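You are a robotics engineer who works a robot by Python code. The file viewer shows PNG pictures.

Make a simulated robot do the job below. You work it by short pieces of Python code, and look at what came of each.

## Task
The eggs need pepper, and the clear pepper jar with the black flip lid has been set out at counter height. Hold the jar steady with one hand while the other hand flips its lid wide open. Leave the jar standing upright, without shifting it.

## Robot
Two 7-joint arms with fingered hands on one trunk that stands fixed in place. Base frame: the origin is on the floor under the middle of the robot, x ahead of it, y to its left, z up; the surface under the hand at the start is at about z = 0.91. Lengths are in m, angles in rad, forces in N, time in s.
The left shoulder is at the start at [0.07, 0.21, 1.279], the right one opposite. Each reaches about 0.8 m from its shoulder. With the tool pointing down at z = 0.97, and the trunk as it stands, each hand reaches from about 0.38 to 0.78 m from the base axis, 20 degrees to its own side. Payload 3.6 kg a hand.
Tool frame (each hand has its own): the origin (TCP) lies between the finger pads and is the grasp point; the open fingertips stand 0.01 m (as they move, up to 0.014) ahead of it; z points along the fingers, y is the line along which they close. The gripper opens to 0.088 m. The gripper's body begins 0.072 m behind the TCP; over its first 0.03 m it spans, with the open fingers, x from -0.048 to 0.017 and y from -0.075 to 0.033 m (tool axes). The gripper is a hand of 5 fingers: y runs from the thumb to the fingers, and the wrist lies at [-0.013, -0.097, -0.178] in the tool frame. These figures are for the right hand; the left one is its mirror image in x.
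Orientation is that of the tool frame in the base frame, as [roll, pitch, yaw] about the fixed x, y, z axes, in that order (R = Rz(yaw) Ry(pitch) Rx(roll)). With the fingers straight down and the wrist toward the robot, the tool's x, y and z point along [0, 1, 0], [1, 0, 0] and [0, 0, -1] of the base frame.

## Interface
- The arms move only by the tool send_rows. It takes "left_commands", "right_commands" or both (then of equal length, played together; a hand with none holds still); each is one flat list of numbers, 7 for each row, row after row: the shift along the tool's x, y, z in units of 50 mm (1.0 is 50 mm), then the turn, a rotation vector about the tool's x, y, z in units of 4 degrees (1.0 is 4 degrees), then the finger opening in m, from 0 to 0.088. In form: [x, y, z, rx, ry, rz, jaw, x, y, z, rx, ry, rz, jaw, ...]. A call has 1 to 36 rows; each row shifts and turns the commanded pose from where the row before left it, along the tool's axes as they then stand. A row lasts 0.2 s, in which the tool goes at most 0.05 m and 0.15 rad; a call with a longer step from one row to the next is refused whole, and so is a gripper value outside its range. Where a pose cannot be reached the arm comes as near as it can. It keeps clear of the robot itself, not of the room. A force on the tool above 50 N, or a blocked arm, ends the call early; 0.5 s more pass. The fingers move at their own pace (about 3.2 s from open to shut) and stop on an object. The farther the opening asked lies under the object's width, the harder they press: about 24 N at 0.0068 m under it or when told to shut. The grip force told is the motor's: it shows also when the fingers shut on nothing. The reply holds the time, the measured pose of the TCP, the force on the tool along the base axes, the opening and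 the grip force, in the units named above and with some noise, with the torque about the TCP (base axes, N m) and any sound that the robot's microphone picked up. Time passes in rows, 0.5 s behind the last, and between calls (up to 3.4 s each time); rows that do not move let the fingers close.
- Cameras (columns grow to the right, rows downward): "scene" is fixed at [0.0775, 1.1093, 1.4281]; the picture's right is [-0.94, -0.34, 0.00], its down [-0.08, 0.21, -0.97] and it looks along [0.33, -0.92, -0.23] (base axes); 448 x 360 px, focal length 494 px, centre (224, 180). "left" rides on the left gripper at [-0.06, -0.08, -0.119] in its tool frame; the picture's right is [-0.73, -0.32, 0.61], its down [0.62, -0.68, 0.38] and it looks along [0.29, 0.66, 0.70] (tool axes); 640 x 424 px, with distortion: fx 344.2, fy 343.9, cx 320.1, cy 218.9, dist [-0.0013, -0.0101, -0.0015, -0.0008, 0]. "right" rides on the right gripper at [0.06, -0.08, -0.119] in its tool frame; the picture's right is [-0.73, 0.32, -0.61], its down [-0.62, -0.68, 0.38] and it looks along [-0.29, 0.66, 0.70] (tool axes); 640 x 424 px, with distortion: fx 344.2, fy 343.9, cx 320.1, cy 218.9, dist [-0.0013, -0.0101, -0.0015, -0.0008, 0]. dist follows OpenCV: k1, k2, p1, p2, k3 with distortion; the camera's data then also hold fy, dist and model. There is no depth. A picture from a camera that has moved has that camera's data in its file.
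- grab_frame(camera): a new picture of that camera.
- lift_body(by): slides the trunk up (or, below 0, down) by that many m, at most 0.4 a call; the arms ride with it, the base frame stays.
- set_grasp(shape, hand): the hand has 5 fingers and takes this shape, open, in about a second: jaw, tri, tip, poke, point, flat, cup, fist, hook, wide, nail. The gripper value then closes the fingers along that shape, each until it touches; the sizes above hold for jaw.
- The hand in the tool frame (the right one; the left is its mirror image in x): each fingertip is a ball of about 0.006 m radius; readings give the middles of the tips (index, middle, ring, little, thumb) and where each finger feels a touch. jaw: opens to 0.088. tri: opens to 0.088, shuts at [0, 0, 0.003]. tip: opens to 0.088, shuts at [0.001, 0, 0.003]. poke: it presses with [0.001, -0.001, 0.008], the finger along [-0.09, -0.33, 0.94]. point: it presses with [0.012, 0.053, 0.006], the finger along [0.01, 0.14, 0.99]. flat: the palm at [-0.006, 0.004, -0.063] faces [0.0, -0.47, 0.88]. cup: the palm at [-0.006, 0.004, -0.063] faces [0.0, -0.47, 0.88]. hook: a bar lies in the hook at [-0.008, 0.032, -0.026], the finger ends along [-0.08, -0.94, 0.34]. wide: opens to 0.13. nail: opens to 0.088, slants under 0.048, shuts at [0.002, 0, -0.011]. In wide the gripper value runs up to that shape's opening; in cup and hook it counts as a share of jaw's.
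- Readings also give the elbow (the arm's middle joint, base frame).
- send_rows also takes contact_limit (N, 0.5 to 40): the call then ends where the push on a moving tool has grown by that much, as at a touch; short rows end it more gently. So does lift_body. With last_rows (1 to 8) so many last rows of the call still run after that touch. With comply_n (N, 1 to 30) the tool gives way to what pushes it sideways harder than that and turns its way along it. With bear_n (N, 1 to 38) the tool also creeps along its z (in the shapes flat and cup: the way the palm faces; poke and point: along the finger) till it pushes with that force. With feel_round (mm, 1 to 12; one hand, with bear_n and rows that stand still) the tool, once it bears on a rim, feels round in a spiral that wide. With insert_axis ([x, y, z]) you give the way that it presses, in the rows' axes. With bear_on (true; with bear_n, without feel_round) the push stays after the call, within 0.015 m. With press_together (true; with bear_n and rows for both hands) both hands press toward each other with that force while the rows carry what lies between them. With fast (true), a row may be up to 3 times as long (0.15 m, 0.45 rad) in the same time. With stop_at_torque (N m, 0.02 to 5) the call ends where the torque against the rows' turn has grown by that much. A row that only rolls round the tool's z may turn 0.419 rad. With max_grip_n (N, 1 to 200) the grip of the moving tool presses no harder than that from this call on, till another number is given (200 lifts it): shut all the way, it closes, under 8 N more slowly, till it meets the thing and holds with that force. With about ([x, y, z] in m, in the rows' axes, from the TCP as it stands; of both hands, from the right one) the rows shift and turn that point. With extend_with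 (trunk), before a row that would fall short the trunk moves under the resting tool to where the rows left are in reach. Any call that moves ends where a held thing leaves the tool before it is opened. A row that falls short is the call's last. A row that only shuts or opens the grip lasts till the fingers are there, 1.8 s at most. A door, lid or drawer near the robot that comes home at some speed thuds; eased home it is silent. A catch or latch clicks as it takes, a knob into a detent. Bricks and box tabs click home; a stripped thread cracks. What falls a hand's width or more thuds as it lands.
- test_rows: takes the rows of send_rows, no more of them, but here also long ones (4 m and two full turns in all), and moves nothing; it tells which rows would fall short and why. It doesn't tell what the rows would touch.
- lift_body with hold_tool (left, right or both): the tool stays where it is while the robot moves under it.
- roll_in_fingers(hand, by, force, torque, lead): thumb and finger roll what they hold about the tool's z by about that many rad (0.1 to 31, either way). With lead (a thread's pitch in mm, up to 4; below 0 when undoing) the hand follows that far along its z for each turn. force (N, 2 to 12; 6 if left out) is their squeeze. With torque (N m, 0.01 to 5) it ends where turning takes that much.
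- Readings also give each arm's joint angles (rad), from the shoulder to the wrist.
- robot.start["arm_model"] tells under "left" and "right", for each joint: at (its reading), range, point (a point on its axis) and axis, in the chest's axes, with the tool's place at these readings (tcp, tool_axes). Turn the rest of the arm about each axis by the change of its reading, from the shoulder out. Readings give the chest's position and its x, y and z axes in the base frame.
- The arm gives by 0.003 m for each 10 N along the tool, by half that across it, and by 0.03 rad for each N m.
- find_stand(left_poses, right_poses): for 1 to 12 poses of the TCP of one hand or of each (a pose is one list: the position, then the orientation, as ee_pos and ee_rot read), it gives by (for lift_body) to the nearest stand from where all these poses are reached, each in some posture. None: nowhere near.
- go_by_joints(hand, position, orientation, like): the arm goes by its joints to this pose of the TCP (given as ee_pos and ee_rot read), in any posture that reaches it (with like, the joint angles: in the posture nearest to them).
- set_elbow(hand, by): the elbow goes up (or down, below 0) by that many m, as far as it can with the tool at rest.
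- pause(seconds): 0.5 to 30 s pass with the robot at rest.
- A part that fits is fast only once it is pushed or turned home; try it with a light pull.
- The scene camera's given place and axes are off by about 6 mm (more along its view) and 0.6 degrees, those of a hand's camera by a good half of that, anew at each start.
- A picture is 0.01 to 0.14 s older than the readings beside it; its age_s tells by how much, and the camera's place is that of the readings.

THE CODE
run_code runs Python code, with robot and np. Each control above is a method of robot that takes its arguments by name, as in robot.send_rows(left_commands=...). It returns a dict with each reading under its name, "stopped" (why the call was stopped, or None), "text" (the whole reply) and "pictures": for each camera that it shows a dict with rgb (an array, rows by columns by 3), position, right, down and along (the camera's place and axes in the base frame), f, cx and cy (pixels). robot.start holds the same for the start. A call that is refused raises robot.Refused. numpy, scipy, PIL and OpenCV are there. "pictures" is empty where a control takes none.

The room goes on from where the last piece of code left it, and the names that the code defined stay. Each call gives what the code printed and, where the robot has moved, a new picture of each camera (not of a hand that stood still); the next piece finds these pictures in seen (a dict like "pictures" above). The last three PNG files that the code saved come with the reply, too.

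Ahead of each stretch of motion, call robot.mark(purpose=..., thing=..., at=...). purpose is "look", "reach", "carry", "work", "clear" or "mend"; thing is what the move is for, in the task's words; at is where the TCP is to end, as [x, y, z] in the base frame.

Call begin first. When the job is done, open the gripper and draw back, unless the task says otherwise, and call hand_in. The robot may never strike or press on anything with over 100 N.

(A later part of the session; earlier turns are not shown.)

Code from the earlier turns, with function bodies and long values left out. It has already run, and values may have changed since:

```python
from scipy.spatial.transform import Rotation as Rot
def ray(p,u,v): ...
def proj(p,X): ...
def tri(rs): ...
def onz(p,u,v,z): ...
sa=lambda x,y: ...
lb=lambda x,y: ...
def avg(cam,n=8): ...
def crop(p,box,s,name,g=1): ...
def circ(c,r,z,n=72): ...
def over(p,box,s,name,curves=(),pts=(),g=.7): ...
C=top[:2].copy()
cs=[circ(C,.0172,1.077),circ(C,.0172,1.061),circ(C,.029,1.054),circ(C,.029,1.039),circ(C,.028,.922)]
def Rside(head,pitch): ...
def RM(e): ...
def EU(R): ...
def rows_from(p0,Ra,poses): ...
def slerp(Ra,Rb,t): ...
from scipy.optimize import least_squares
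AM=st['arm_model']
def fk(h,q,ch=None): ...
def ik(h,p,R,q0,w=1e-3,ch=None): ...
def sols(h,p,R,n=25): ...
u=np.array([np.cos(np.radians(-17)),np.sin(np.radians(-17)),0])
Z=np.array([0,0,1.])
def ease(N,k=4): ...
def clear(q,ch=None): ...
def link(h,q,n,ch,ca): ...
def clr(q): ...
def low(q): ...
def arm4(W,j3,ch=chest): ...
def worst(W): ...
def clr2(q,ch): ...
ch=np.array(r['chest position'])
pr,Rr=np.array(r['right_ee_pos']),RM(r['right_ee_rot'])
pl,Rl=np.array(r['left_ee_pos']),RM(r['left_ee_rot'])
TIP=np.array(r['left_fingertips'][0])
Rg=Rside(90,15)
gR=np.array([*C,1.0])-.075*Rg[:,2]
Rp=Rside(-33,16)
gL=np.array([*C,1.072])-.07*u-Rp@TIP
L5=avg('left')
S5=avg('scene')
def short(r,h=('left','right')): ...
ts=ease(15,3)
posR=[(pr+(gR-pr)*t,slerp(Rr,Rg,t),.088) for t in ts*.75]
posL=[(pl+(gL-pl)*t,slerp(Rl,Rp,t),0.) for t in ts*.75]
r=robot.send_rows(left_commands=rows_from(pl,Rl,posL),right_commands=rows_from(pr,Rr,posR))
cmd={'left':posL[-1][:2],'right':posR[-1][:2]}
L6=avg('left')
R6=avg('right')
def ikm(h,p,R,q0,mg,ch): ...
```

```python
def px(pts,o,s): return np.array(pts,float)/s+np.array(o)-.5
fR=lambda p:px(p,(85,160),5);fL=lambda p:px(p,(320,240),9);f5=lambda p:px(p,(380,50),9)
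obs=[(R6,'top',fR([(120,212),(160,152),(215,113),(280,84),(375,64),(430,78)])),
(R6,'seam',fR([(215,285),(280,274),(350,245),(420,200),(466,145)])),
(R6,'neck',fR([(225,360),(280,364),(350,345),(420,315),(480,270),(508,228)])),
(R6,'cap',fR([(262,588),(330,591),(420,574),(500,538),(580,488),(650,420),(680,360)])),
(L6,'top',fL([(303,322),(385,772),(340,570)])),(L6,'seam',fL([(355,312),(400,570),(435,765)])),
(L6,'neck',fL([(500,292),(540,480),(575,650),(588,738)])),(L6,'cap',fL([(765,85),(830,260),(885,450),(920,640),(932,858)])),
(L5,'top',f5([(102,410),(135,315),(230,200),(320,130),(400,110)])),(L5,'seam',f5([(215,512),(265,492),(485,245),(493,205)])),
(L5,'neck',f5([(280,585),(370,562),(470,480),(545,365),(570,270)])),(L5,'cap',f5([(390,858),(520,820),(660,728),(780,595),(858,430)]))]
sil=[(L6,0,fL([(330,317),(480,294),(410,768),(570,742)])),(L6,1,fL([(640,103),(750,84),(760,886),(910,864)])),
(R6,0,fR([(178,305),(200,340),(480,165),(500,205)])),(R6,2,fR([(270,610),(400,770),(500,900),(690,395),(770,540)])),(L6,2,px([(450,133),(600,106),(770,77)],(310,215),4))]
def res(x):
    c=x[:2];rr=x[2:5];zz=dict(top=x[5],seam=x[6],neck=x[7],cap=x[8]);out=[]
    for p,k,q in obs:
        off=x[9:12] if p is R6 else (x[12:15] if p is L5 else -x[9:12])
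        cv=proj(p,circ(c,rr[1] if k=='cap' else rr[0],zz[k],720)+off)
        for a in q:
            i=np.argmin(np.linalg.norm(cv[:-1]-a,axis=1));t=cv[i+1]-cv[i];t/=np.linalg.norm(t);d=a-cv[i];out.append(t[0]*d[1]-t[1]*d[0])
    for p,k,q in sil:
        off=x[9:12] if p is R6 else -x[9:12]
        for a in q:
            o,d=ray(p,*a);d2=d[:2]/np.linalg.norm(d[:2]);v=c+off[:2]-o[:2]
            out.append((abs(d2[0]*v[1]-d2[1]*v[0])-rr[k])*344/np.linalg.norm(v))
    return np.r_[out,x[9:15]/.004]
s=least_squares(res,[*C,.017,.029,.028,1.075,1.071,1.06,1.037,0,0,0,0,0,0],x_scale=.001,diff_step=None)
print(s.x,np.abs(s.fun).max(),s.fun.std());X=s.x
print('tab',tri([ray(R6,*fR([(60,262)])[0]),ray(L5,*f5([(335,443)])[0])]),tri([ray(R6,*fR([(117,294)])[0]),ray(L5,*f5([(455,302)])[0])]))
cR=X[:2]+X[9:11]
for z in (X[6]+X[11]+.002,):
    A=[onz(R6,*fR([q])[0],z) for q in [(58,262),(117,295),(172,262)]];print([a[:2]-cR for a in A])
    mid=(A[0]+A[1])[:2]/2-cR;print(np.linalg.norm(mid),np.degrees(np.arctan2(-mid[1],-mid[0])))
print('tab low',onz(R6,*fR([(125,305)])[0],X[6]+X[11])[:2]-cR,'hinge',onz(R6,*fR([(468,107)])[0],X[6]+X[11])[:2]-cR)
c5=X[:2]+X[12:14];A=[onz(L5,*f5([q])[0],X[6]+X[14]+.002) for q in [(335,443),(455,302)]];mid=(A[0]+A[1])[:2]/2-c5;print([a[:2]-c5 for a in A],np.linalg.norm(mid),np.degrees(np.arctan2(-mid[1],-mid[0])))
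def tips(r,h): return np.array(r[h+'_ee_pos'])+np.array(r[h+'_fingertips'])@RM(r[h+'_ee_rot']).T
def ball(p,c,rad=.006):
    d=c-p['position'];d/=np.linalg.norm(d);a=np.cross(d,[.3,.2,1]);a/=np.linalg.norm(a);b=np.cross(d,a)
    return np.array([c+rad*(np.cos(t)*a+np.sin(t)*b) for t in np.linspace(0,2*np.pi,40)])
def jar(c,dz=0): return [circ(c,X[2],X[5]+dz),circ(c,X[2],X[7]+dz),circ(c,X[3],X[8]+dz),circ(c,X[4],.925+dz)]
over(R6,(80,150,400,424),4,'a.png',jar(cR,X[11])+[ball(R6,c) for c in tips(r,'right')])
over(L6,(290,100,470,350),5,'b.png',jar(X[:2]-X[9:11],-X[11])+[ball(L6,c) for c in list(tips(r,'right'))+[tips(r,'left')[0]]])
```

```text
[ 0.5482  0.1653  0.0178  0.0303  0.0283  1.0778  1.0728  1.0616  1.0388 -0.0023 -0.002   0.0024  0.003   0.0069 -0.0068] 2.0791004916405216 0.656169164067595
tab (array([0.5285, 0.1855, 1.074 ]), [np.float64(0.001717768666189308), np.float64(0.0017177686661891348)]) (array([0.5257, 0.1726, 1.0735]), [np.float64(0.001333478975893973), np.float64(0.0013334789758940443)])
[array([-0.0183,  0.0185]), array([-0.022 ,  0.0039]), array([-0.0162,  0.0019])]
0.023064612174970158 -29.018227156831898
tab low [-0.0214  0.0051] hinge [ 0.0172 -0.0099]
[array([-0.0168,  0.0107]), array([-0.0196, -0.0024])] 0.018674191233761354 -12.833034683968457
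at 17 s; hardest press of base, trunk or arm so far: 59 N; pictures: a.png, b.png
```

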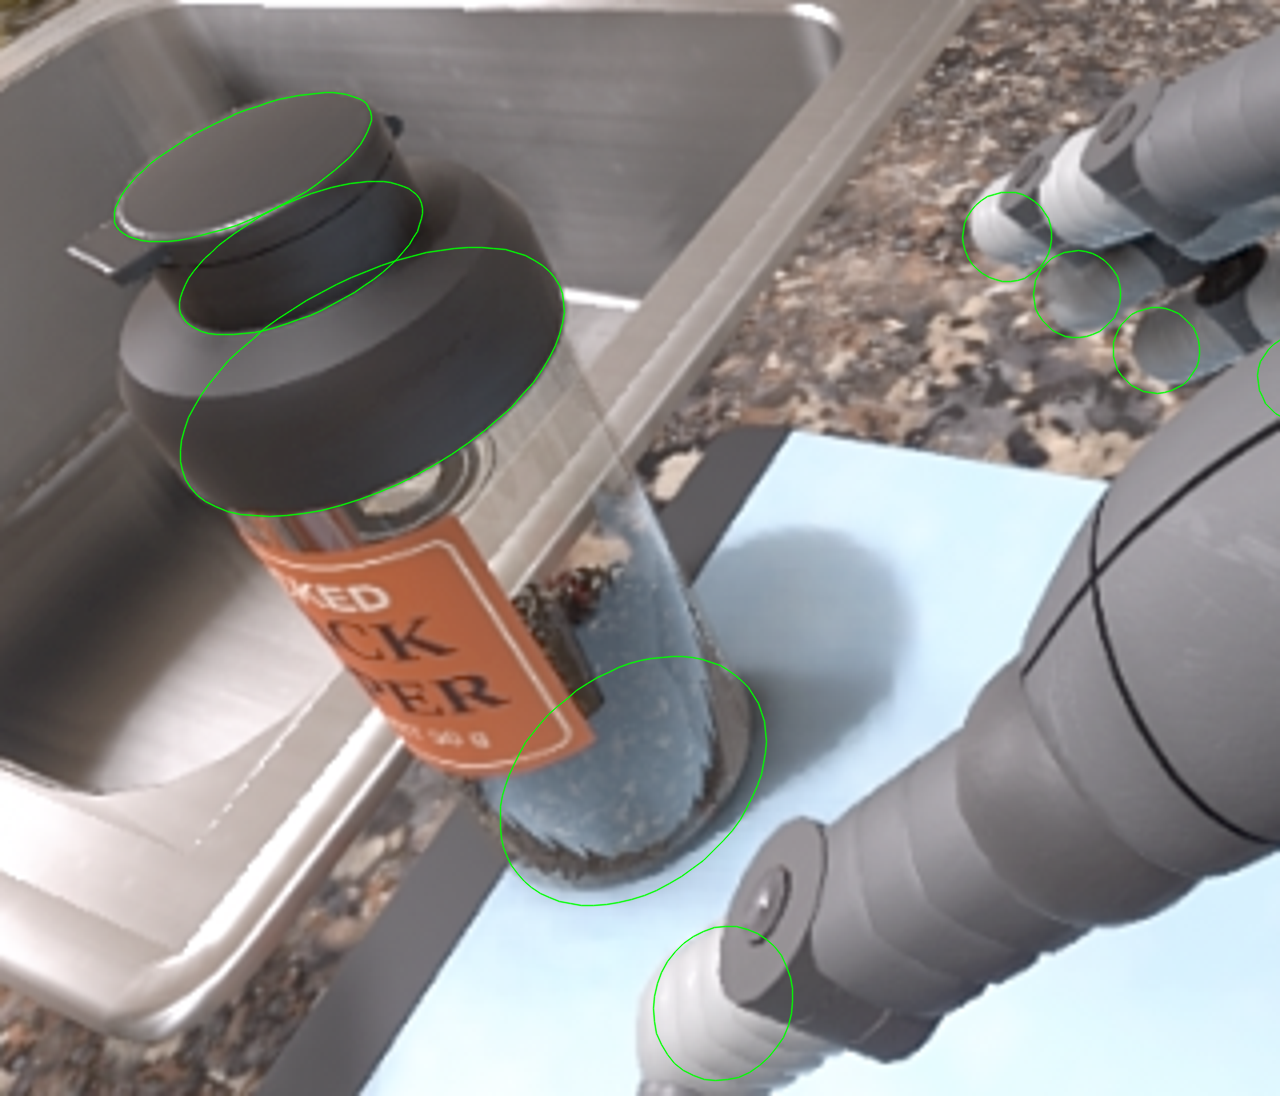

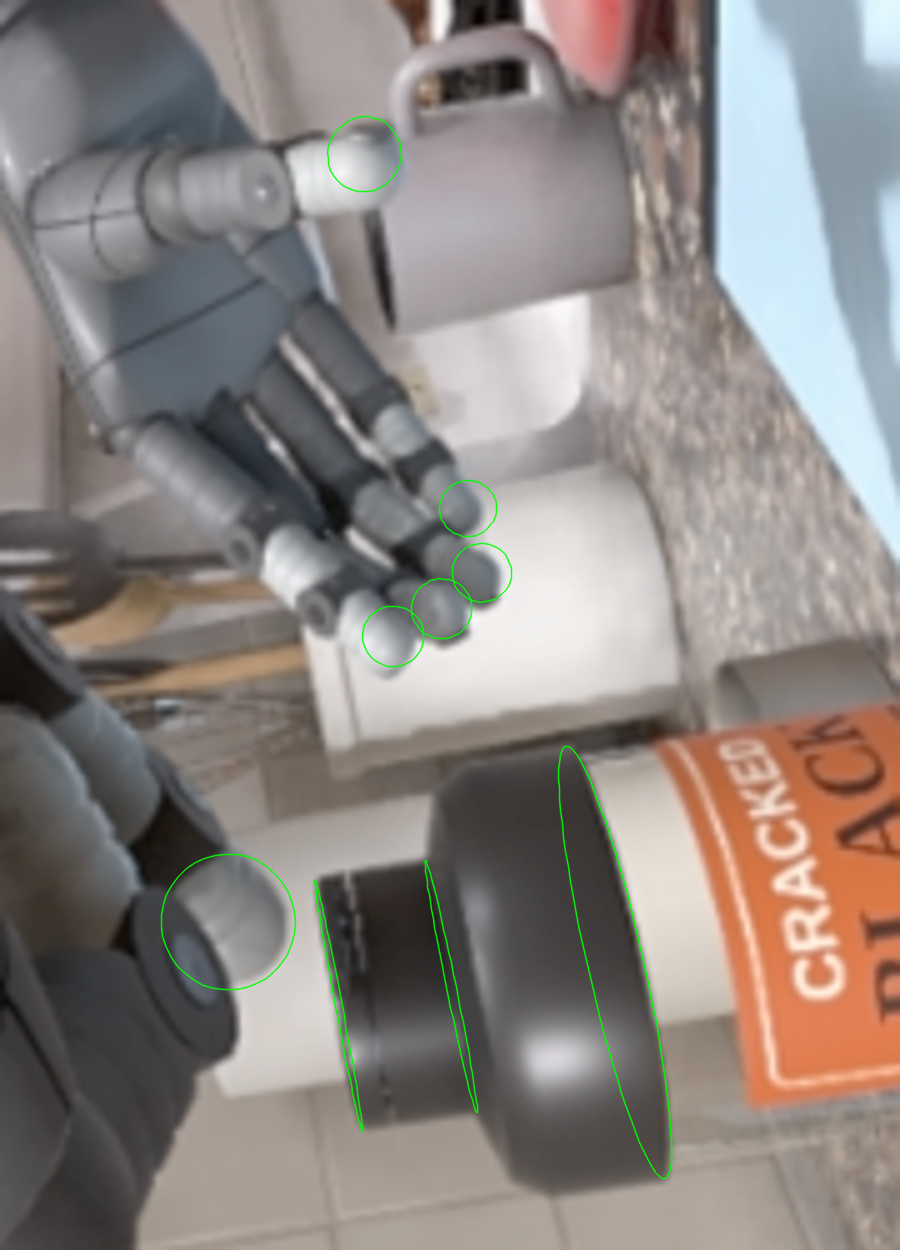

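```python
for w in (5,15,60):
    s=least_squares(lambda x:np.r_[res(x)[:-6],res(x)[-6:]*w],[*C,.017,.029,.028,1.075,1.071,1.06,1.037,0,0,0,0,0,0],x_scale=.001)
    print(w,s.x,s.fun[:-6].std())
# centre from silhouette bisectors only
def bis(p,a,b):
    o,d1=ray(p,*a);_,d2=ray(p,*b);d1=d1[:2]/np.linalg.norm(d1[:2]);d2=d2[:2]/np.linalg.norm(d2[:2]);d=(d1+d2);d/=np.linalg.norm(d)
    return (np.r_[o[:2],0],np.r_[d,0]),np.linalg.norm(d1-d2)/2
b1,s1=bis(L6,*fL([(480,294),(570,742)]));b2,s2=bis(R6,*fR([(200,340),(500,205)]))
b3,s3=bis(L6,*fL([(750,84),(910,864)]));b4,s4=bis(R6,*fR([(400,770),(770,540)]));b5,s5=bis(L5,*f5([(215,562),(530,205)]))
for bb in ([b1,b2],[b3,b4],[b5,b2]): print(tri(bb))
c=tri([b1,b2,b3,b4,b5])[0];print(c,[np.linalg.norm(c-b[0])*s_ for b,s_ in ((b1,s1),(b2,s2),(b3,s3),(b4,s4),(b5,s5))])
print(L6['position'],R6['position'],np.array(r['right_ee_pos'])+RM(r['right_ee_rot'])@[.06,-.08,-.119])
for _ in range(4):
    p=robot.grab_frame(camera='right')['pictures']['right'];print(p['position'],p['along'])
```

```text
5 [ 0.5493  0.1685  0.0181  0.0306  0.0289  1.0765  1.0714  1.06    1.0369 -0.0003  0.0001  0.0007  0.0001  0.0039 -0.0037] 0.9584315459437762
15 [ 0.5491  0.1706  0.0183  0.0307  0.0292  1.0755  1.0706  1.0592  1.0359  0.001   0.0003  0.0001 -0.0004  0.0012 -0.0015] 1.4741477773653837
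60 [ 0.5492  0.1705  0.0183  0.0309  0.0293  1.0759  1.0704  1.0587  1.0357  0.0002  0.0001  0.0001 -0.0001  0.0001 -0.0002] 2.157078951034962
(array([0.549 , 0.1686, 0.    ]), [np.float64(4.163336342344337e-17), np.float64(9.71445146547012e-17)])
(array([0.5486, 0.1689, 0.    ]), [np.float64(5.551115123125783e-17), np.float64(0.0)])
(array([0.5512, 0.1722, 0.    ]), [np.float64(0.0), np.float64(1.3877787807814457e-17)])
[0.5492 0.1701 0.    ] [np.float64(0.017381998184338405), np.float64(0.01829961295186362), np.float64(0.029876872387986305), np.float64(0.029256686326670247), np.float64(0.018448172956011158)]
[0.3461 0.3195 1.0687] [ 0.4436 -0.0082  1.1622] [ 0.442  -0.0064  1.1619]
[ 0.4436 -0.0082  1.1622] [ 0.6785  0.4204 -0.6025]
[ 0.4436 -0.0082  1.1622] [ 0.6785  0.4204 -0.6025]
[ 0.4436 -0.0082  1.1622] [ 0.6785  0.4204 -0.6025]
[ 0.4436 -0.0082  1.1622] [ 0.6785  0.4204 -0.6025]
at 17 s; hardest press of base, trunk or arm so far: 59 N; pictures: none, as the robot has not moved
```

```python
C=np.array([.549,.169]);Rg=Rside(102,20);G=np.array([*C,1.003])
p0,Ra=cmd['right'];pl,Rl=cmd['left']
Rp=Rside(-33,16);gL=np.array([*C,1.066])-.052*u-Rp@TIP
mid=G-.075*Rg[:,2];ts=ease(11,3)
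posR=[((1-t)**2*p0+2*t*(1-t)*mid+t*t*G,slerp(Ra,Rg,min(1,t/.6)),.088) for t in ts]
posL=[(pl+(gL-pl)*t,slerp(Rl,Rp,t),0.) for t in ts]
q=np.array(r['right_joint angles']);ql=np.array(r['left_joint angles']);ok=True
for (p,R,_),(p2,R2_,_) in zip(posR,posL):
    q,e=ikm('right',p,R,q,.35,ch);ql,el=ikm('left',p2,R2_,ql,.15,ch)
    T=p+np.array(r['right_fingertips'])@R.T;gap=(np.linalg.norm(T[:,:2]-C,axis=1)-.037).min()
    print(round(gap,3),round(clr2(q,ch)[1],3),fk('right',q,ch)[2][3].round(2),fk('left',ql,ch)[2][3].round(2),ql.round(2));ok&=gap>.007 and clr2(q,ch)[1]>.04
rl,rr=rows_from(pl,Rl,posL),rows_from(p0,Ra,posR)
t=robot.test_rows(left_commands=rl,right_commands=rr)['text'];print(t)
if ok and t.startswith('every row'):
    robot.mark(purpose='reach',thing='pepper jar',at=G.tolist())
    r=robot.send_rows(left_commands=rl,right_commands=rr);short(r)
    cmd={'left':posL[-1][:2],'right':posR[-1][:2]};print(gL,EU(Rp),G,EU(Rg))
```

```text
0.068 0.164 [ 0.33 -0.37  1.19] [0.13 0.48 0.99] [ 0.2   1.03  0.2   2.26  1.77 -0.9  -1.4 ]
0.063 0.158 [ 0.33 -0.36  1.18] [0.13 0.47 0.98] [ 0.21  1.02  0.18  2.25  1.78 -0.91 -1.45]
0.056 0.147 [ 0.34 -0.36  1.17] [0.14 0.47 0.98] [ 0.24  1.    0.15  2.22  1.81 -0.93 -1.52]
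0.046 0.133 [ 0.34 -0.35  1.16] [0.14 0.47 0.97] [ 0.27  0.98  0.12  2.19  1.83 -0.96 -1.61]
0.037 0.118 [ 0.35 -0.34  1.15] [0.15 0.46 0.97] [ 0.31  0.95  0.09  2.16  1.86 -0.99 -1.7 ]
0.028 0.103 [ 0.36 -0.33  1.14] [0.16 0.46 0.97] [ 0.34  0.93  0.06  2.13  1.88 -1.03 -1.78]
0.021 0.094 [ 0.36 -0.31  1.13] [0.17 0.45 0.96] [ 0.37  0.9   0.03  2.1   1.9  -1.06 -1.86]
0.015 0.088 [ 0.36 -0.3   1.12] [0.17 0.45 0.96] [ 0.41  0.88 -0.    2.06  1.92 -1.1  -1.93]
0.013 0.083 [ 0.37 -0.29  1.11] [0.18 0.44 0.96] [ 0.43  0.86 -0.02  2.03  1.93 -1.13 -1.99]
0.012 0.08 [ 0.37 -0.28  1.1 ] [0.18 0.44 0.96] [ 0.45  0.85 -0.04  2.02  1.93 -1.15 -2.03]
0.012 0.079 [ 0.37 -0.28  1.1 ] [0.19 0.44 0.96] [ 0.46  0.84 -0.04  2.01  1.94 -1.16 -2.04]
every row is in reach
left fingertips at the last pose, as now bent (base frame): [[0.498, 0.184, 1.065], [0.468, 0.207, 1.086], [0.467, 0.211, 1.101], [0.465, 0.214, 1.112], [0.468, 0.206, 1.072]]
right fingertips at the last pose, as now bent (base frame): [[0.597, 0.181, 1.004], [0.599, 0.177, 0.99], [0.601, 0.17, 0.978], [0.603, 0.15, 0.971], [0.501, 0.158, 1.0]]
clock: 19.8
left_ee_pos: [0.4974, 0.1862, 1.067]
left_ee_rot: [3.127, -1.288, -0.559]
left_force: [0.0, 1.0, 0.3]
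left_ft_torque: [0.01, 0.01, 0.02]
left_gripper_width: 0.0002
left_grasp_force: 0.1
left_fingertips: [[-0.002, -0.0001, 0.0037], [0.0068, -0.0029, -0.0389], [0.0213, -0.0059, -0.0466], [0.0311, -0.0076, -0.052], [-0.0061, -0.0012, -0.0354]]
left_joint angles: [0.443, 0.855, -0.04, 2.028, 1.936, -1.145, -2.035]
left_elbow: [0.1849, 0.4407, 0.9587]
right_ee_pos: [0.5496, 0.168, 1.0005]
right_ee_rot: [-3.125, -1.22, 1.765]
right_force: [-0.1, 0.2, 0.0]
right_ft_torque: [-0.02, -0.01, -0.01]
right_gripper_width: 0.0879
right_grasp_force: 0.0
right_fingertips: [[0.0045, 0.0493, 0.0023], [-0.0088, 0.0502, 0.0026], [-0.0227, 0.0502, 0.0006], [-0.0358, 0.0483, -0.0153], [0.0, -0.0493, -0.0003]]
right_joint angles: [1.478, 0.332, -1.695, 1.559, -2.466, 0.182, -0.948]
right_elbow: [0.3675, -0.2852, 1.0978]
chest position: [0.0034, 0.0001, 1.1295]
hardest press of base, trunk or arm so far: 59 N
stops so far: 5
[0.4967 0.1858 1.0689] [ 3.1416 -1.2915 -0.576 ] [0.549 0.169 1.003] [ 3.1416 -1.2217  1.7802]
at 20 s; hardest press of base, trunk or arm so far: 59 N; pictures: scene, right, left
```

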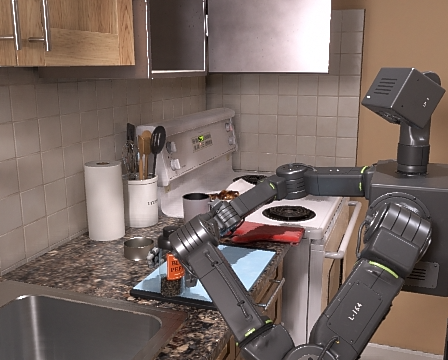

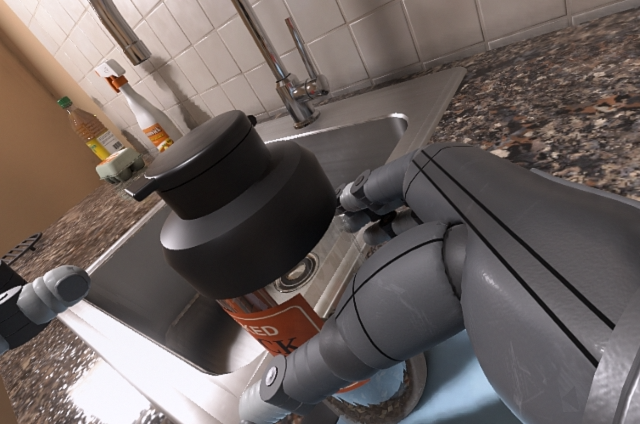

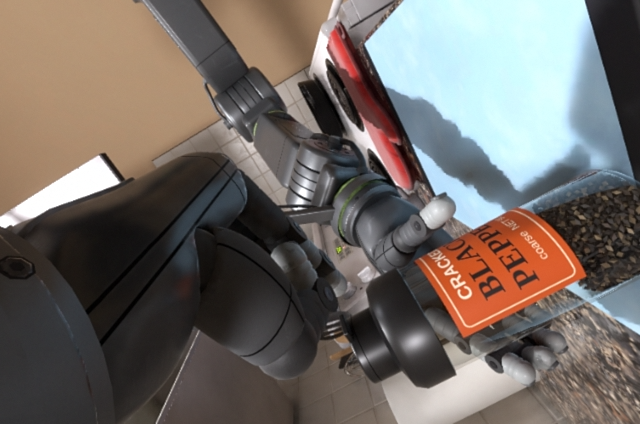

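```python
L7=avg('left');R7=avg('right');S7=avg('scene')
def jar(c,dz=0): return [circ(c,.018,1.076+dz),circ(c,.018,1.071+dz),circ(c,.018,1.060+dz),circ(c,.0303,1.0365+dz),circ(c,.029,1.0+dz),circ(c,.029,.93+dz)]
bl=[ball(R7,c) for c in list(tips(r,'right'))+[tips(r,'left')[0]]]
over(R7,(20,90,440,424),3,'a.png',jar(C)+bl)
over(L7,(300,160,640,410),4,'b.png',jar(C)+[ball(L7,c) for c in list(tips(r,'right'))+[tips(r,'left')[0]]])
crop(R7,(110,95,290,235),6,'c.png',.5)
```

```text
at 20 s; hardest press of base, trunk or arm so far: 59 N; pictures: a.png, b.png, c.png
```

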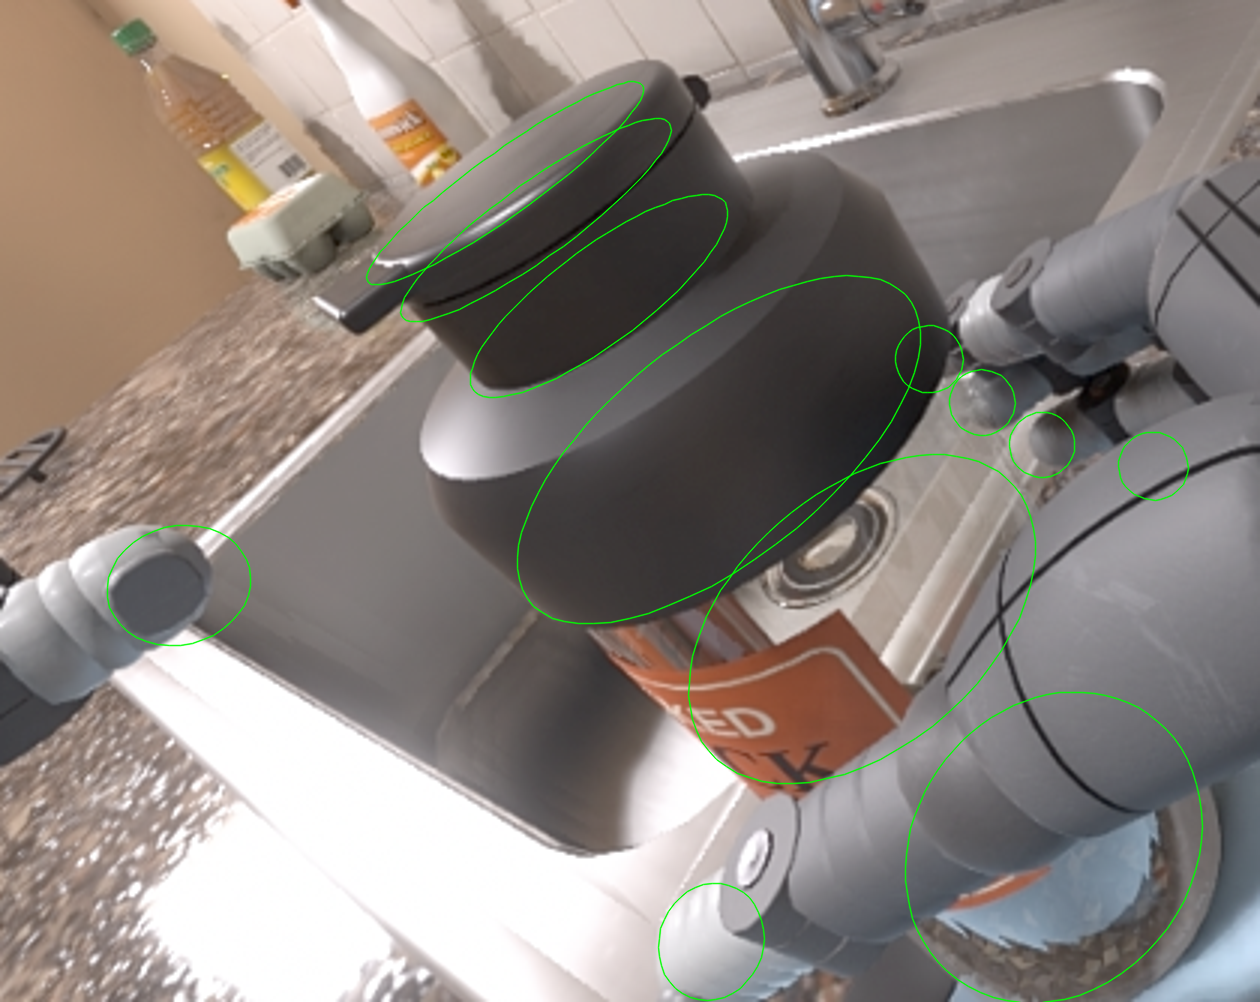

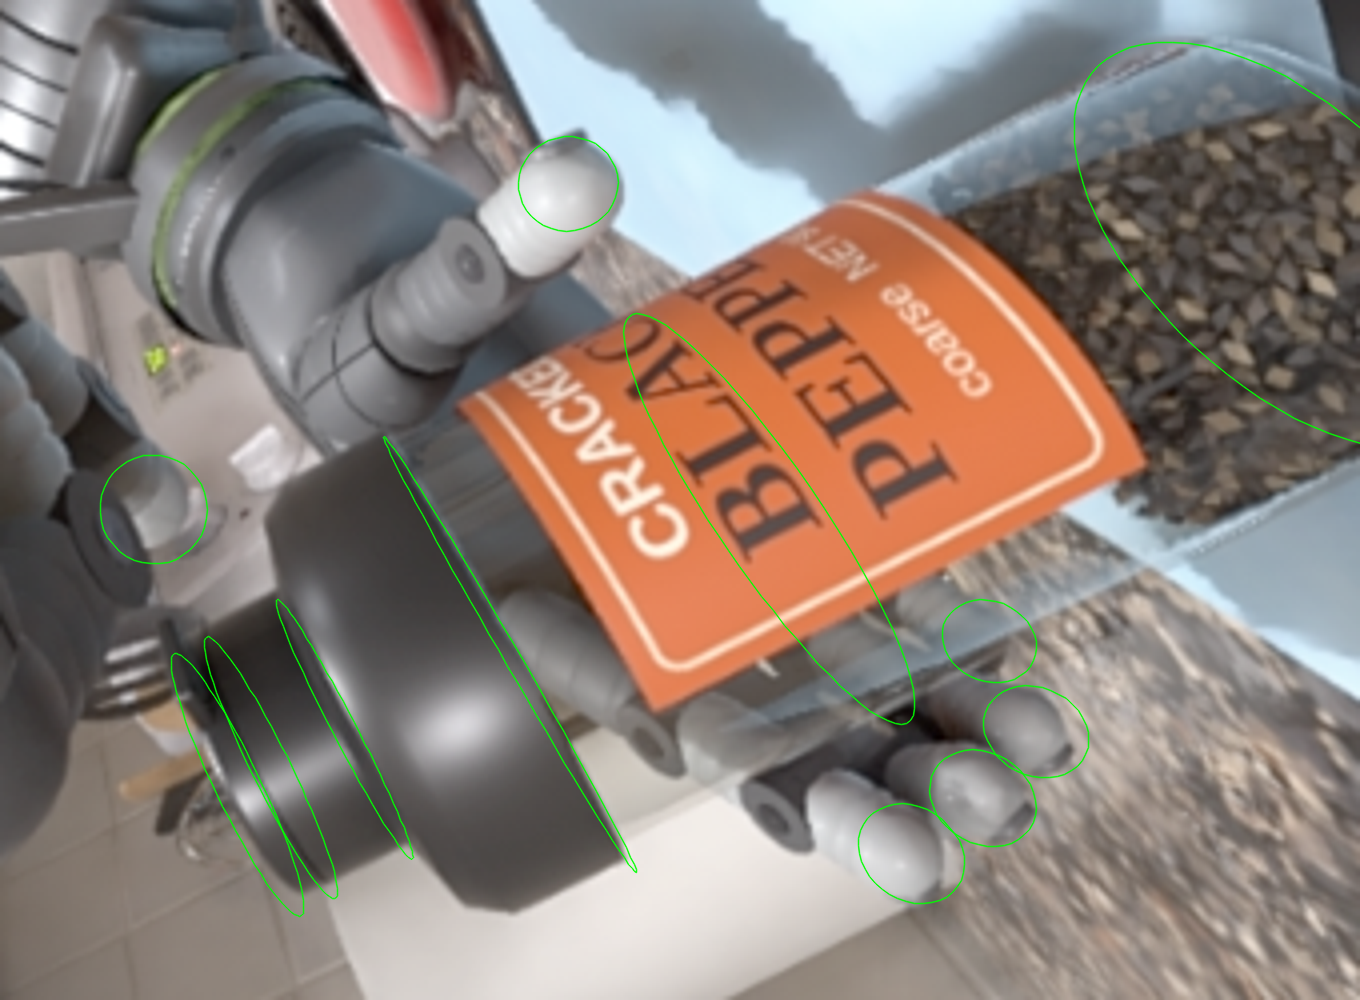

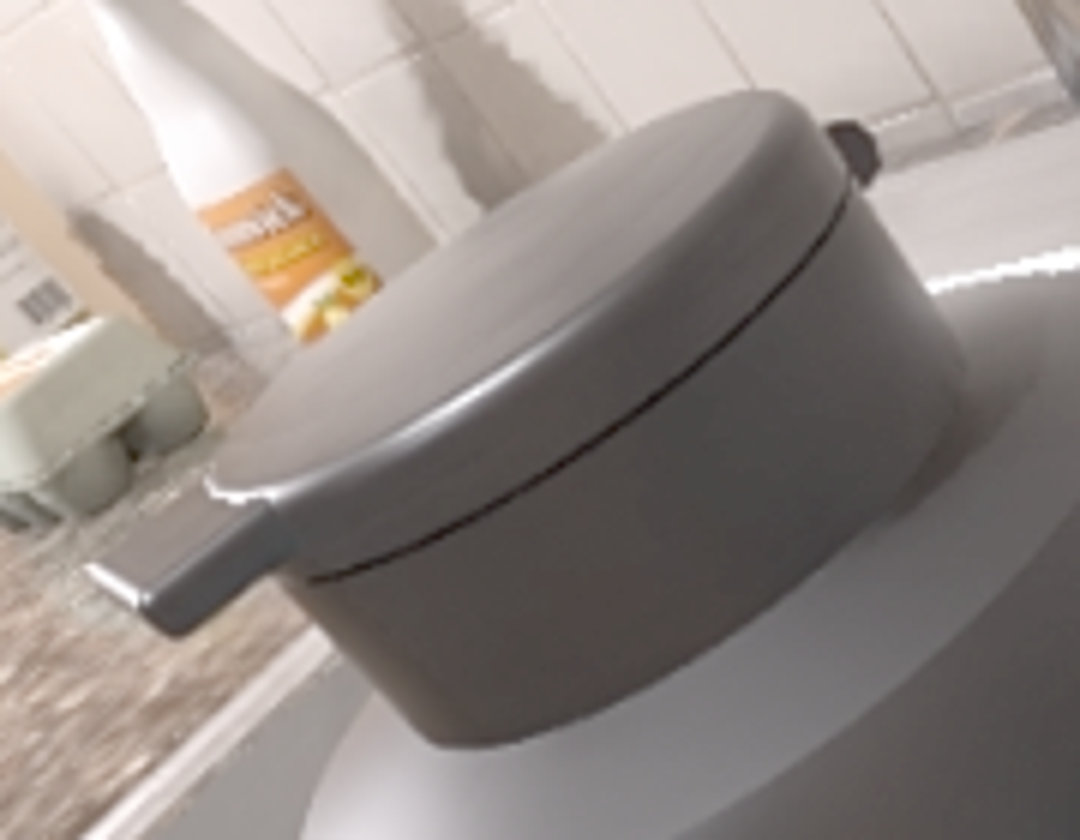

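```python
robot.mark(purpose='reach',thing='pepper jar',at=G.tolist())
r=robot.send_rows(right_commands=[0,0,0,0,0,0,0.048, 0,0,0,0,0,0,0.048, 0,0,0,0,0,0,0.048],max_grip_n=22);short(r)
L8=avg('left');R8=avg('right');S8=avg('scene')
over(R8,(20,90,440,424),3,'a.png',jar(C)+[ball(R8,c) for c in list(tips(r,'right'))+[tips(r,'left')[0]]])
over(L8,(300,160,640,410),4,'b.png',jar(C)+[ball(L8,c) for c in list(tips(r,'right'))+[tips(r,'left')[0]]])
crop(L8,(305,255,435,390),8,'c.png',.5)
```

```text
clock: 21.6
left_ee_pos: [0.4974, 0.1864, 1.0669]
left_ee_rot: [3.128, -1.286, -0.559]
left_force: [0.7, -0.5, 0.7]
left_mean force: [-0.11, -0.02, 0.19]
left_ft_torque: [-0.03, 0.01, 0.04]
left_gripper_width: 0.0002
left_grasp_force: 0.1
left_fingertips: [[-0.002, -0.0001, 0.0037], [0.0068, -0.0029, -0.0389], [0.0213, -0.0059, -0.0466], [0.0311, -0.0076, -0.052], [-0.0061, -0.0012, -0.0354]]
left_joint angles: [0.443, 0.855, -0.04, 2.028, 1.936, -1.145, -2.035]
left_elbow: [0.1849, 0.4407, 0.9587]
right_ee_pos: [0.5497, 0.1679, 1.0006]
right_ee_rot: [-3.125, -1.22, 1.765]
right_force: [0.4, -0.1, 0.7]
right_mean force: [-0.03, -0.05, 0.25]
right_ft_torque: [0.02, -0.03, 0.0]
right_gripper_width: 0.0537
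right_grasp_force: 11.7
right_fingertips: [[0.0051, 0.0325, 0.0044], [-0.009, 0.0322, 0.0039], [-0.0229, 0.0321, 0.0004], [-0.0358, 0.0278, -0.0096], [-0.0001, -0.0336, 0.0027]]
right_touch: [[0.0057, 0.0276, 0.0041], [-0.0091, 0.0281, 0.0044], [-0.0226, 0.0271, 0.0017], -, [0.0004, -0.0293, 0.0029]]
right_joint angles: [1.477, 0.332, -1.695, 1.559, -2.466, 0.182, -0.948]
right_elbow: [0.3675, -0.2852, 1.0978]
chest position: [0.0033, 0.0002, 1.1295]
hardest press of base, trunk or arm so far: 59 N
stops so far: 5
at 22 s; hardest press of base, trunk or arm so far: 59 N; pictures: scene, right, a.png, b.png, c.png
```

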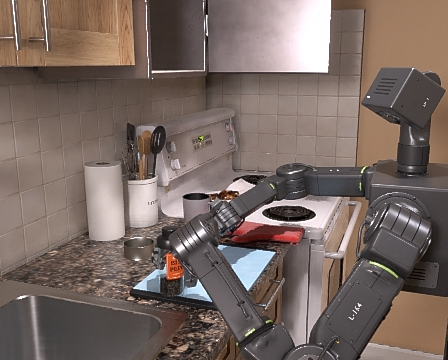

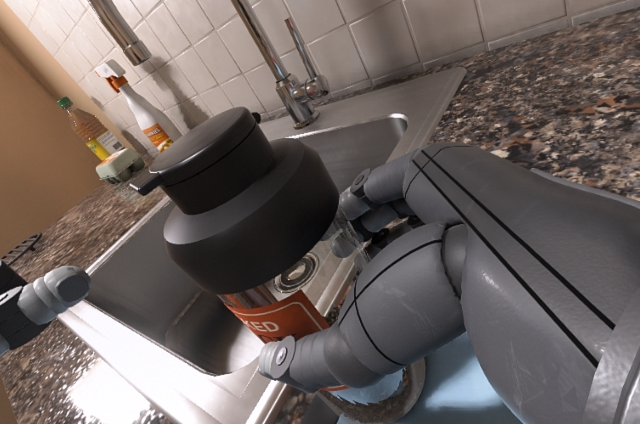

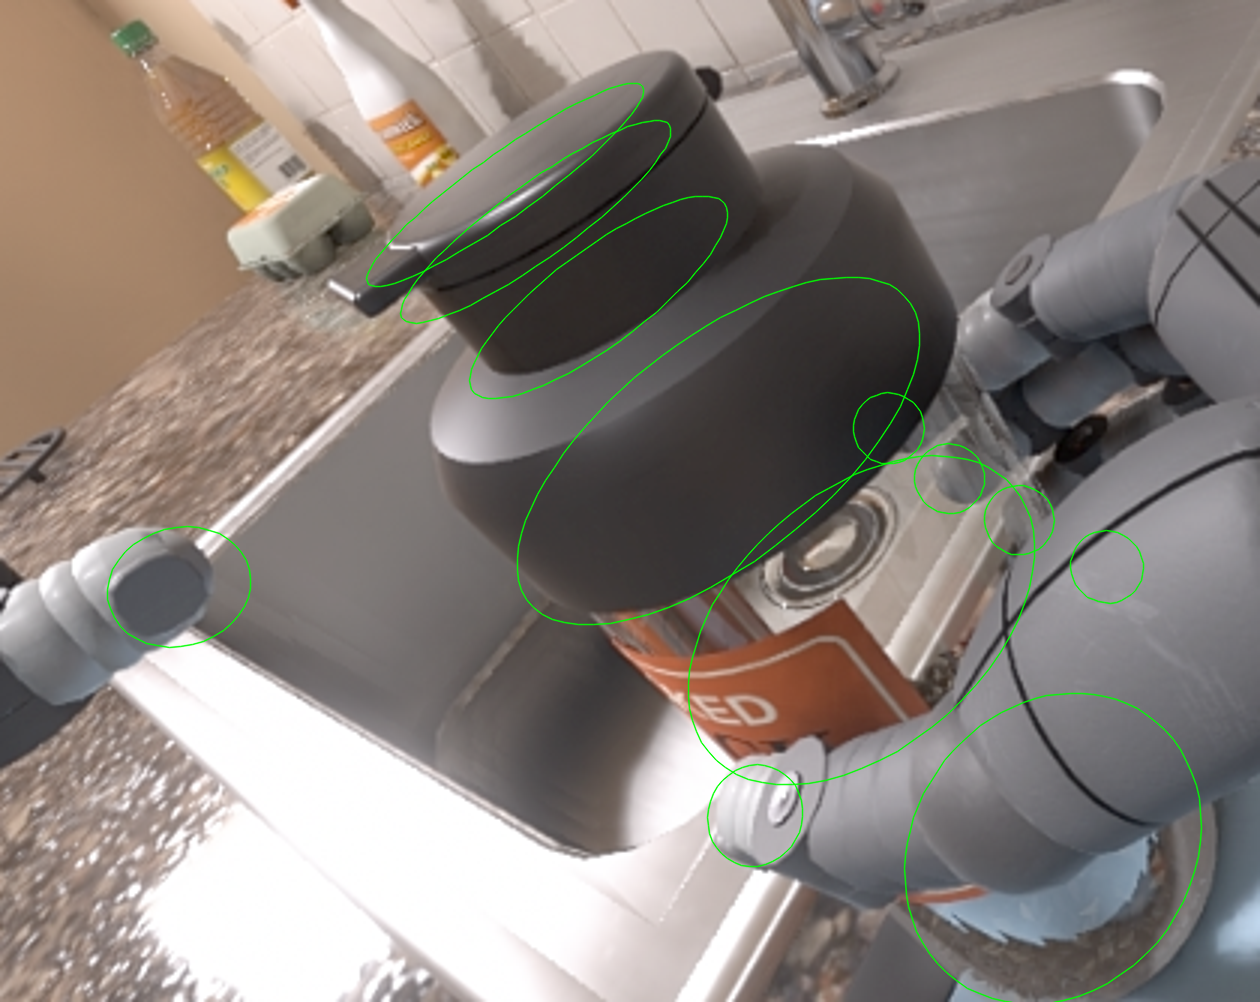

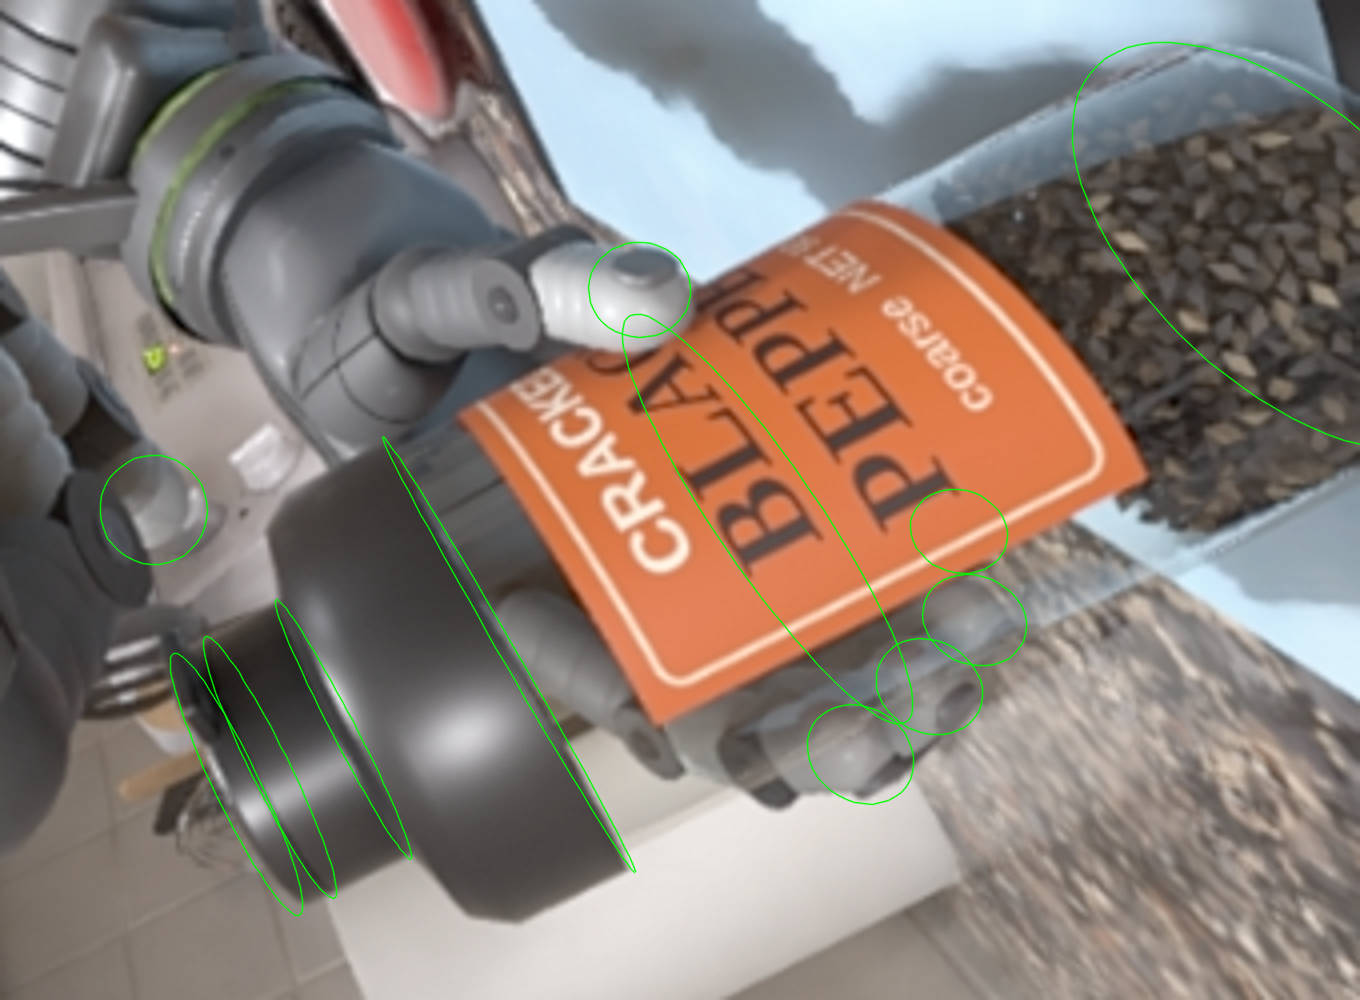

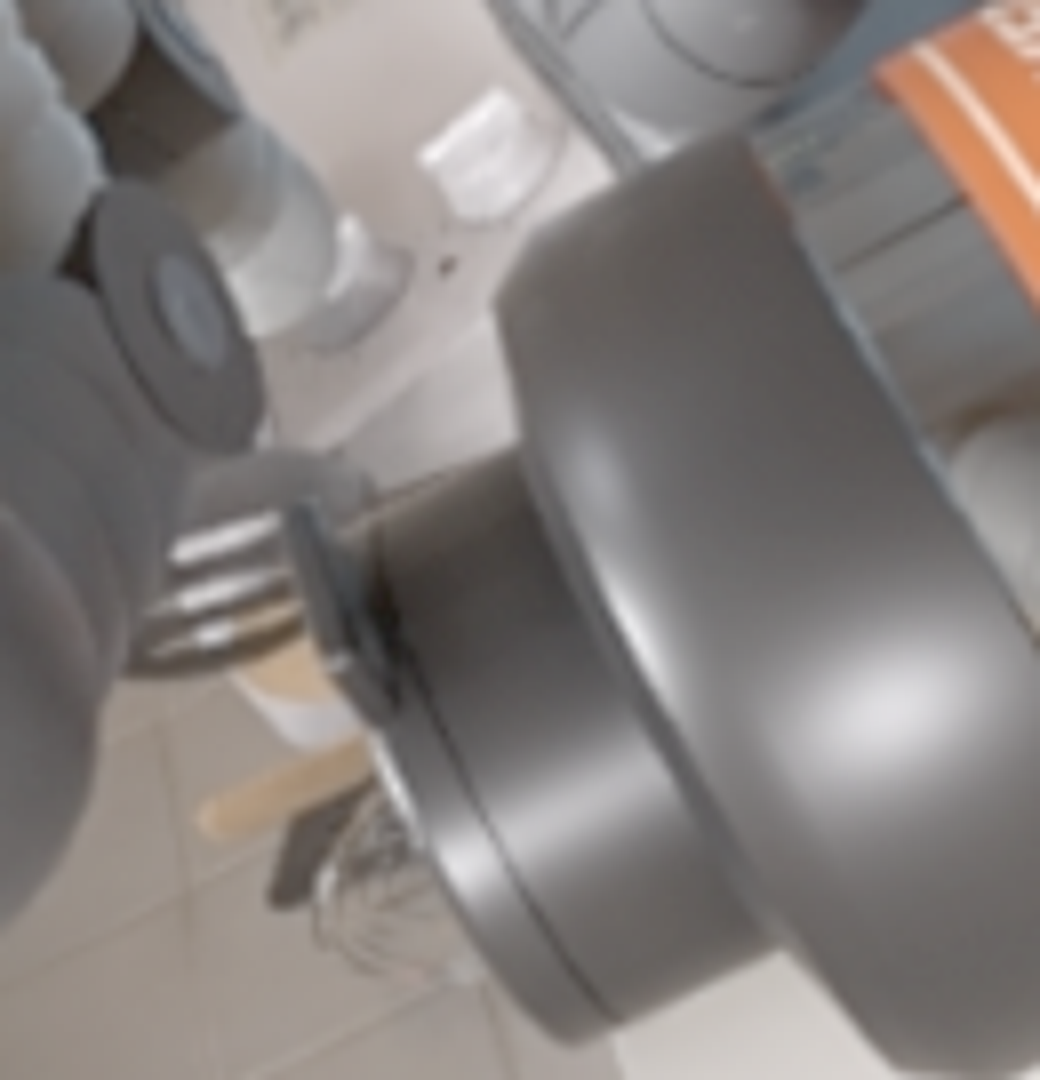

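```python
gR_=lambda q:px([q],(20,90),3)[0];gL_=lambda q:px([q],(305,255),8)[0]
t1=tri([ray(R8,*gR_((331,286))),ray(L8,*gL_((333,665)))]);t2=tri([ray(R8,*gR_((360,305))),ray(L8,*gL_((287,512)))])
ft=tri([ray(R8,*gR_((153,580))),ray(L8,*gL_((245,247)))])
print(t1,t2,ft,tips(r,'left')[0])
obs8=[(R8,'seam',px([(440,290),(500,270),(570,232),(640,180),(690,130),(707,103)],(20,90),3)),(R8,'neck',px([(505,374),(560,366),(640,322),(720,255),(760,200)],(20,90),3)),
(L8,'seam',px([(375,530),(390,610),(440,725),(490,830),(550,935),(612,1018)],(305,255),8))]
def fit(ob,x0):
    def f(x):
        out=[]
        for p,k,q in ob:
            cv=proj(p,circ(x[:2],x[2],x[3] if k=='seam' else x[4],720)+(x[5]*Z if p is R8 else 0))
            for a in q:
                i=np.argmin(np.linalg.norm(cv[:-1]-a,axis=1));t=cv[i+1]-cv[i];t/=np.linalg.norm(t);d=a-cv[i];out.append(t[0]*d[1]-t[1]*d[0])
        for p,q in ((R8,px([(455,322),(480,355),(725,130),(750,170)],(20,90),3)),(L8,px([(420,495),(500,455),(660,1005),(750,960)],(305,255),8))):
            for a in q:
                o,d=ray(p,*a);d2=d[:2]/np.linalg.norm(d[:2]);v=x[:2]-o[:2];out.append((abs(d2[0]*v[1]-d2[1]*v[0])-x[2])*344/np.linalg.norm(v))
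        return out
    s=least_squares(f,x0,x_scale=.001);return s.x,s.fun.std()
Y,e=fit(obs8,[.551,.169,.018,1.071,1.06,0]);print(Y,e)
tab=(t1[0]+t2[0])/2;v=Y[:2]-tab[:2];print(tab,np.linalg.norm(v),np.degrees(np.arctan2(v[1],v[0])),'edge',np.degrees(np.arctan2(*(t1[0]-t2[0])[:2])))
print('hinge',onz(R8,*gR_((710,84)),Y[3]+Y[5]))
crop(R8,(0,150,220,370),5,'a.png',.7)
```

```text
(array([0.5302, 0.1781, 1.0762]), [np.float64(0.0013604542068647205), np.float64(0.0013604542068645581)]) (array([0.527 , 0.1656, 1.0756]), [np.float64(0.0010527107800125354), np.float64(0.001052710780012418)]) (array([0.4988, 0.1851, 1.0654]), [np.float64(0.0007805013207610213), np.float64(0.0007805013207609014)]) [0.5    0.1849 1.0639]
[0.5519 0.1651 0.0183 1.0713 1.0599 0.001 ] 0.7013489430964219
[0.5286 0.1718 1.0759] 0.024302396969469557 -16.137276915855473 edge 14.242357888397525
hinge [0.5684 0.1543 1.0723]
at 22 s; hardest press of base, trunk or arm so far: 59 N; pictures: a.png
```

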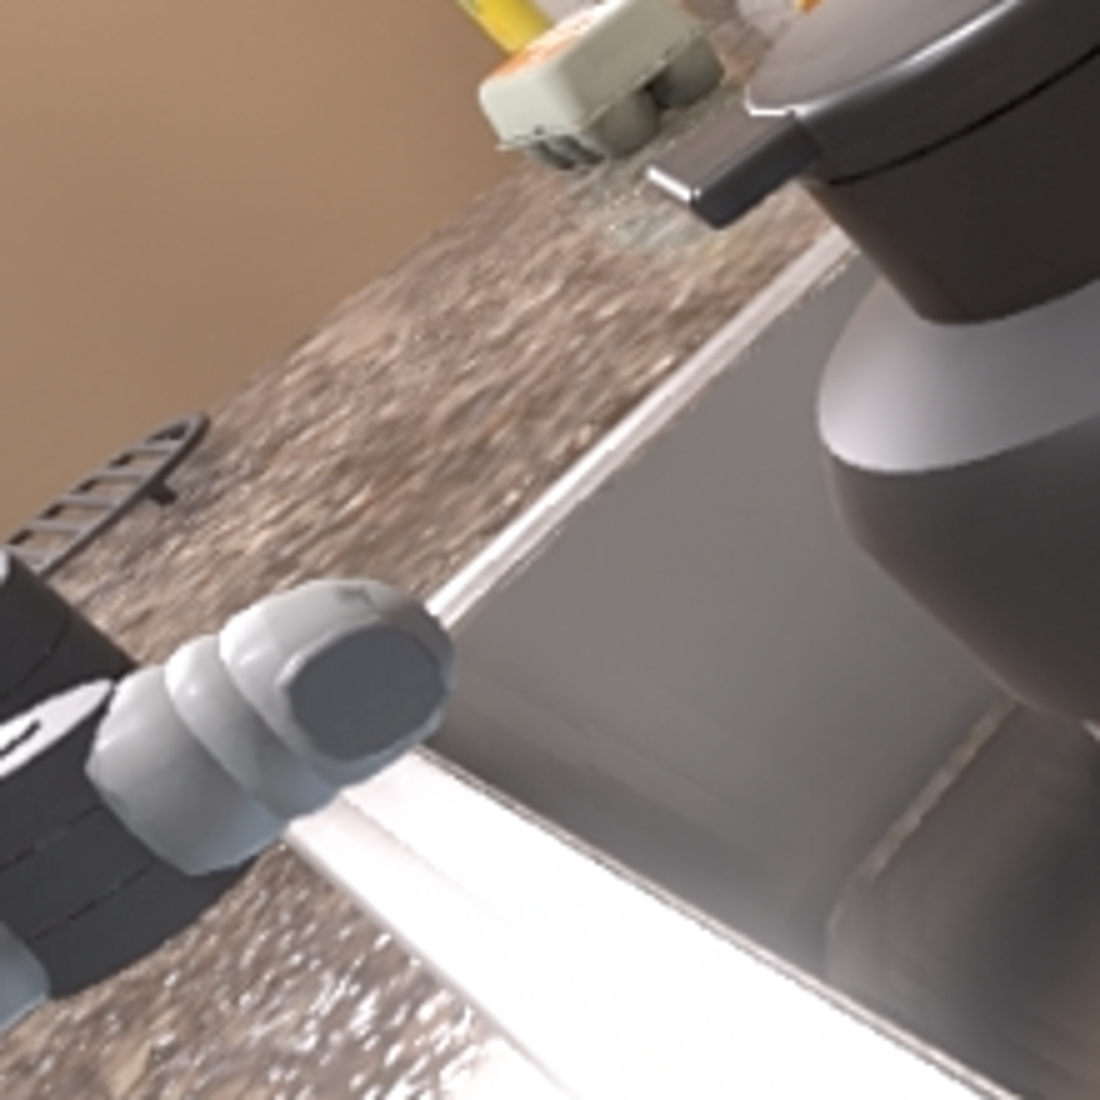

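```python
u=np.array([np.cos(np.radians(-15.5)),np.sin(np.radians(-15.5)),0]);vv=np.cross(Z,u)
pl,Rl=cmd['left']
d=(np.array([tab[0],tab[1]+.0015,1.0658])-.008*u)-ft[0];print(d)
posL=[(pl+d*t,Rl,0.) for t in (.2,.5,.8,1)]
robot.mark(purpose='reach',thing='flip lid of the pepper jar',at=(pl+d+.008*u).tolist())
r=robot.send_rows(left_commands=rows_from(pl,Rl,posL),right_commands=[0,0,0,0,0,0,0.044]*4);short(r)
cmd['left']=posL[-1][:2]
L9=avg('left');R9=avg('right')
crop(R9,(70,90,290,290),5,'a.png',.6)
crop(L9,(295,235,425,370),8,'b.png',.5)
```

```text
[ 0.0221 -0.0097  0.0004]
clock: 23.1
left_ee_pos: [0.5168, 0.1765, 1.0675]
left_ee_rot: [3.139, -1.291, -0.572]
left_force: [0.1, -0.5, -0.2]
left_ft_torque: [-0.01, 0.0, -0.03]
left_gripper_width: 0.0002
left_grasp_force: 0.1
left_fingertips: [[-0.002, -0.0001, 0.0037], [0.0068, -0.0029, -0.0389], [0.0213, -0.0059, -0.0466], [0.0311, -0.0076, -0.052], [-0.0061, -0.0012, -0.0354]]
left_joint angles: [0.536, 0.81, -0.119, 1.958, 1.897, -1.154, -2.044]
left_elbow: [0.2043, 0.4305, 0.9583]
right_ee_pos: [0.5498, 0.1679, 1.0004]
right_ee_rot: [-3.125, -1.22, 1.765]
right_force: [0.5, 0.1, 0.2]
right_ft_torque: [0.03, -0.05, -0.02]
right_gripper_width: 0.0488
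right_grasp_force: 18.5
right_fingertips: [[0.0051, 0.0325, 0.0033], [-0.0089, 0.0324, 0.0026], [-0.0229, 0.0321, 0.0004], [-0.0361, 0.0257, -0.0103], [0.0002, -0.0323, 0.0021]]
right_touch: [[0.0049, 0.028, 0.0029], [-0.0097, 0.0275, 0.0036], [-0.0221, 0.0274, 0.0023], -, [0.0004, -0.0277, 0.0027]]
right_joint angles: [1.477, 0.332, -1.695, 1.56, -2.466, 0.183, -0.948]
right_elbow: [0.3681, -0.2841, 1.0969]
chest position: [0.0032, 0.0007, 1.1297]
hardest press of base, trunk or arm so far: 59 N
stops so far: 5
at 23 s; hardest press of base, trunk or arm so far: 59 N; pictures: scene, right, left, a.png, b.png
```

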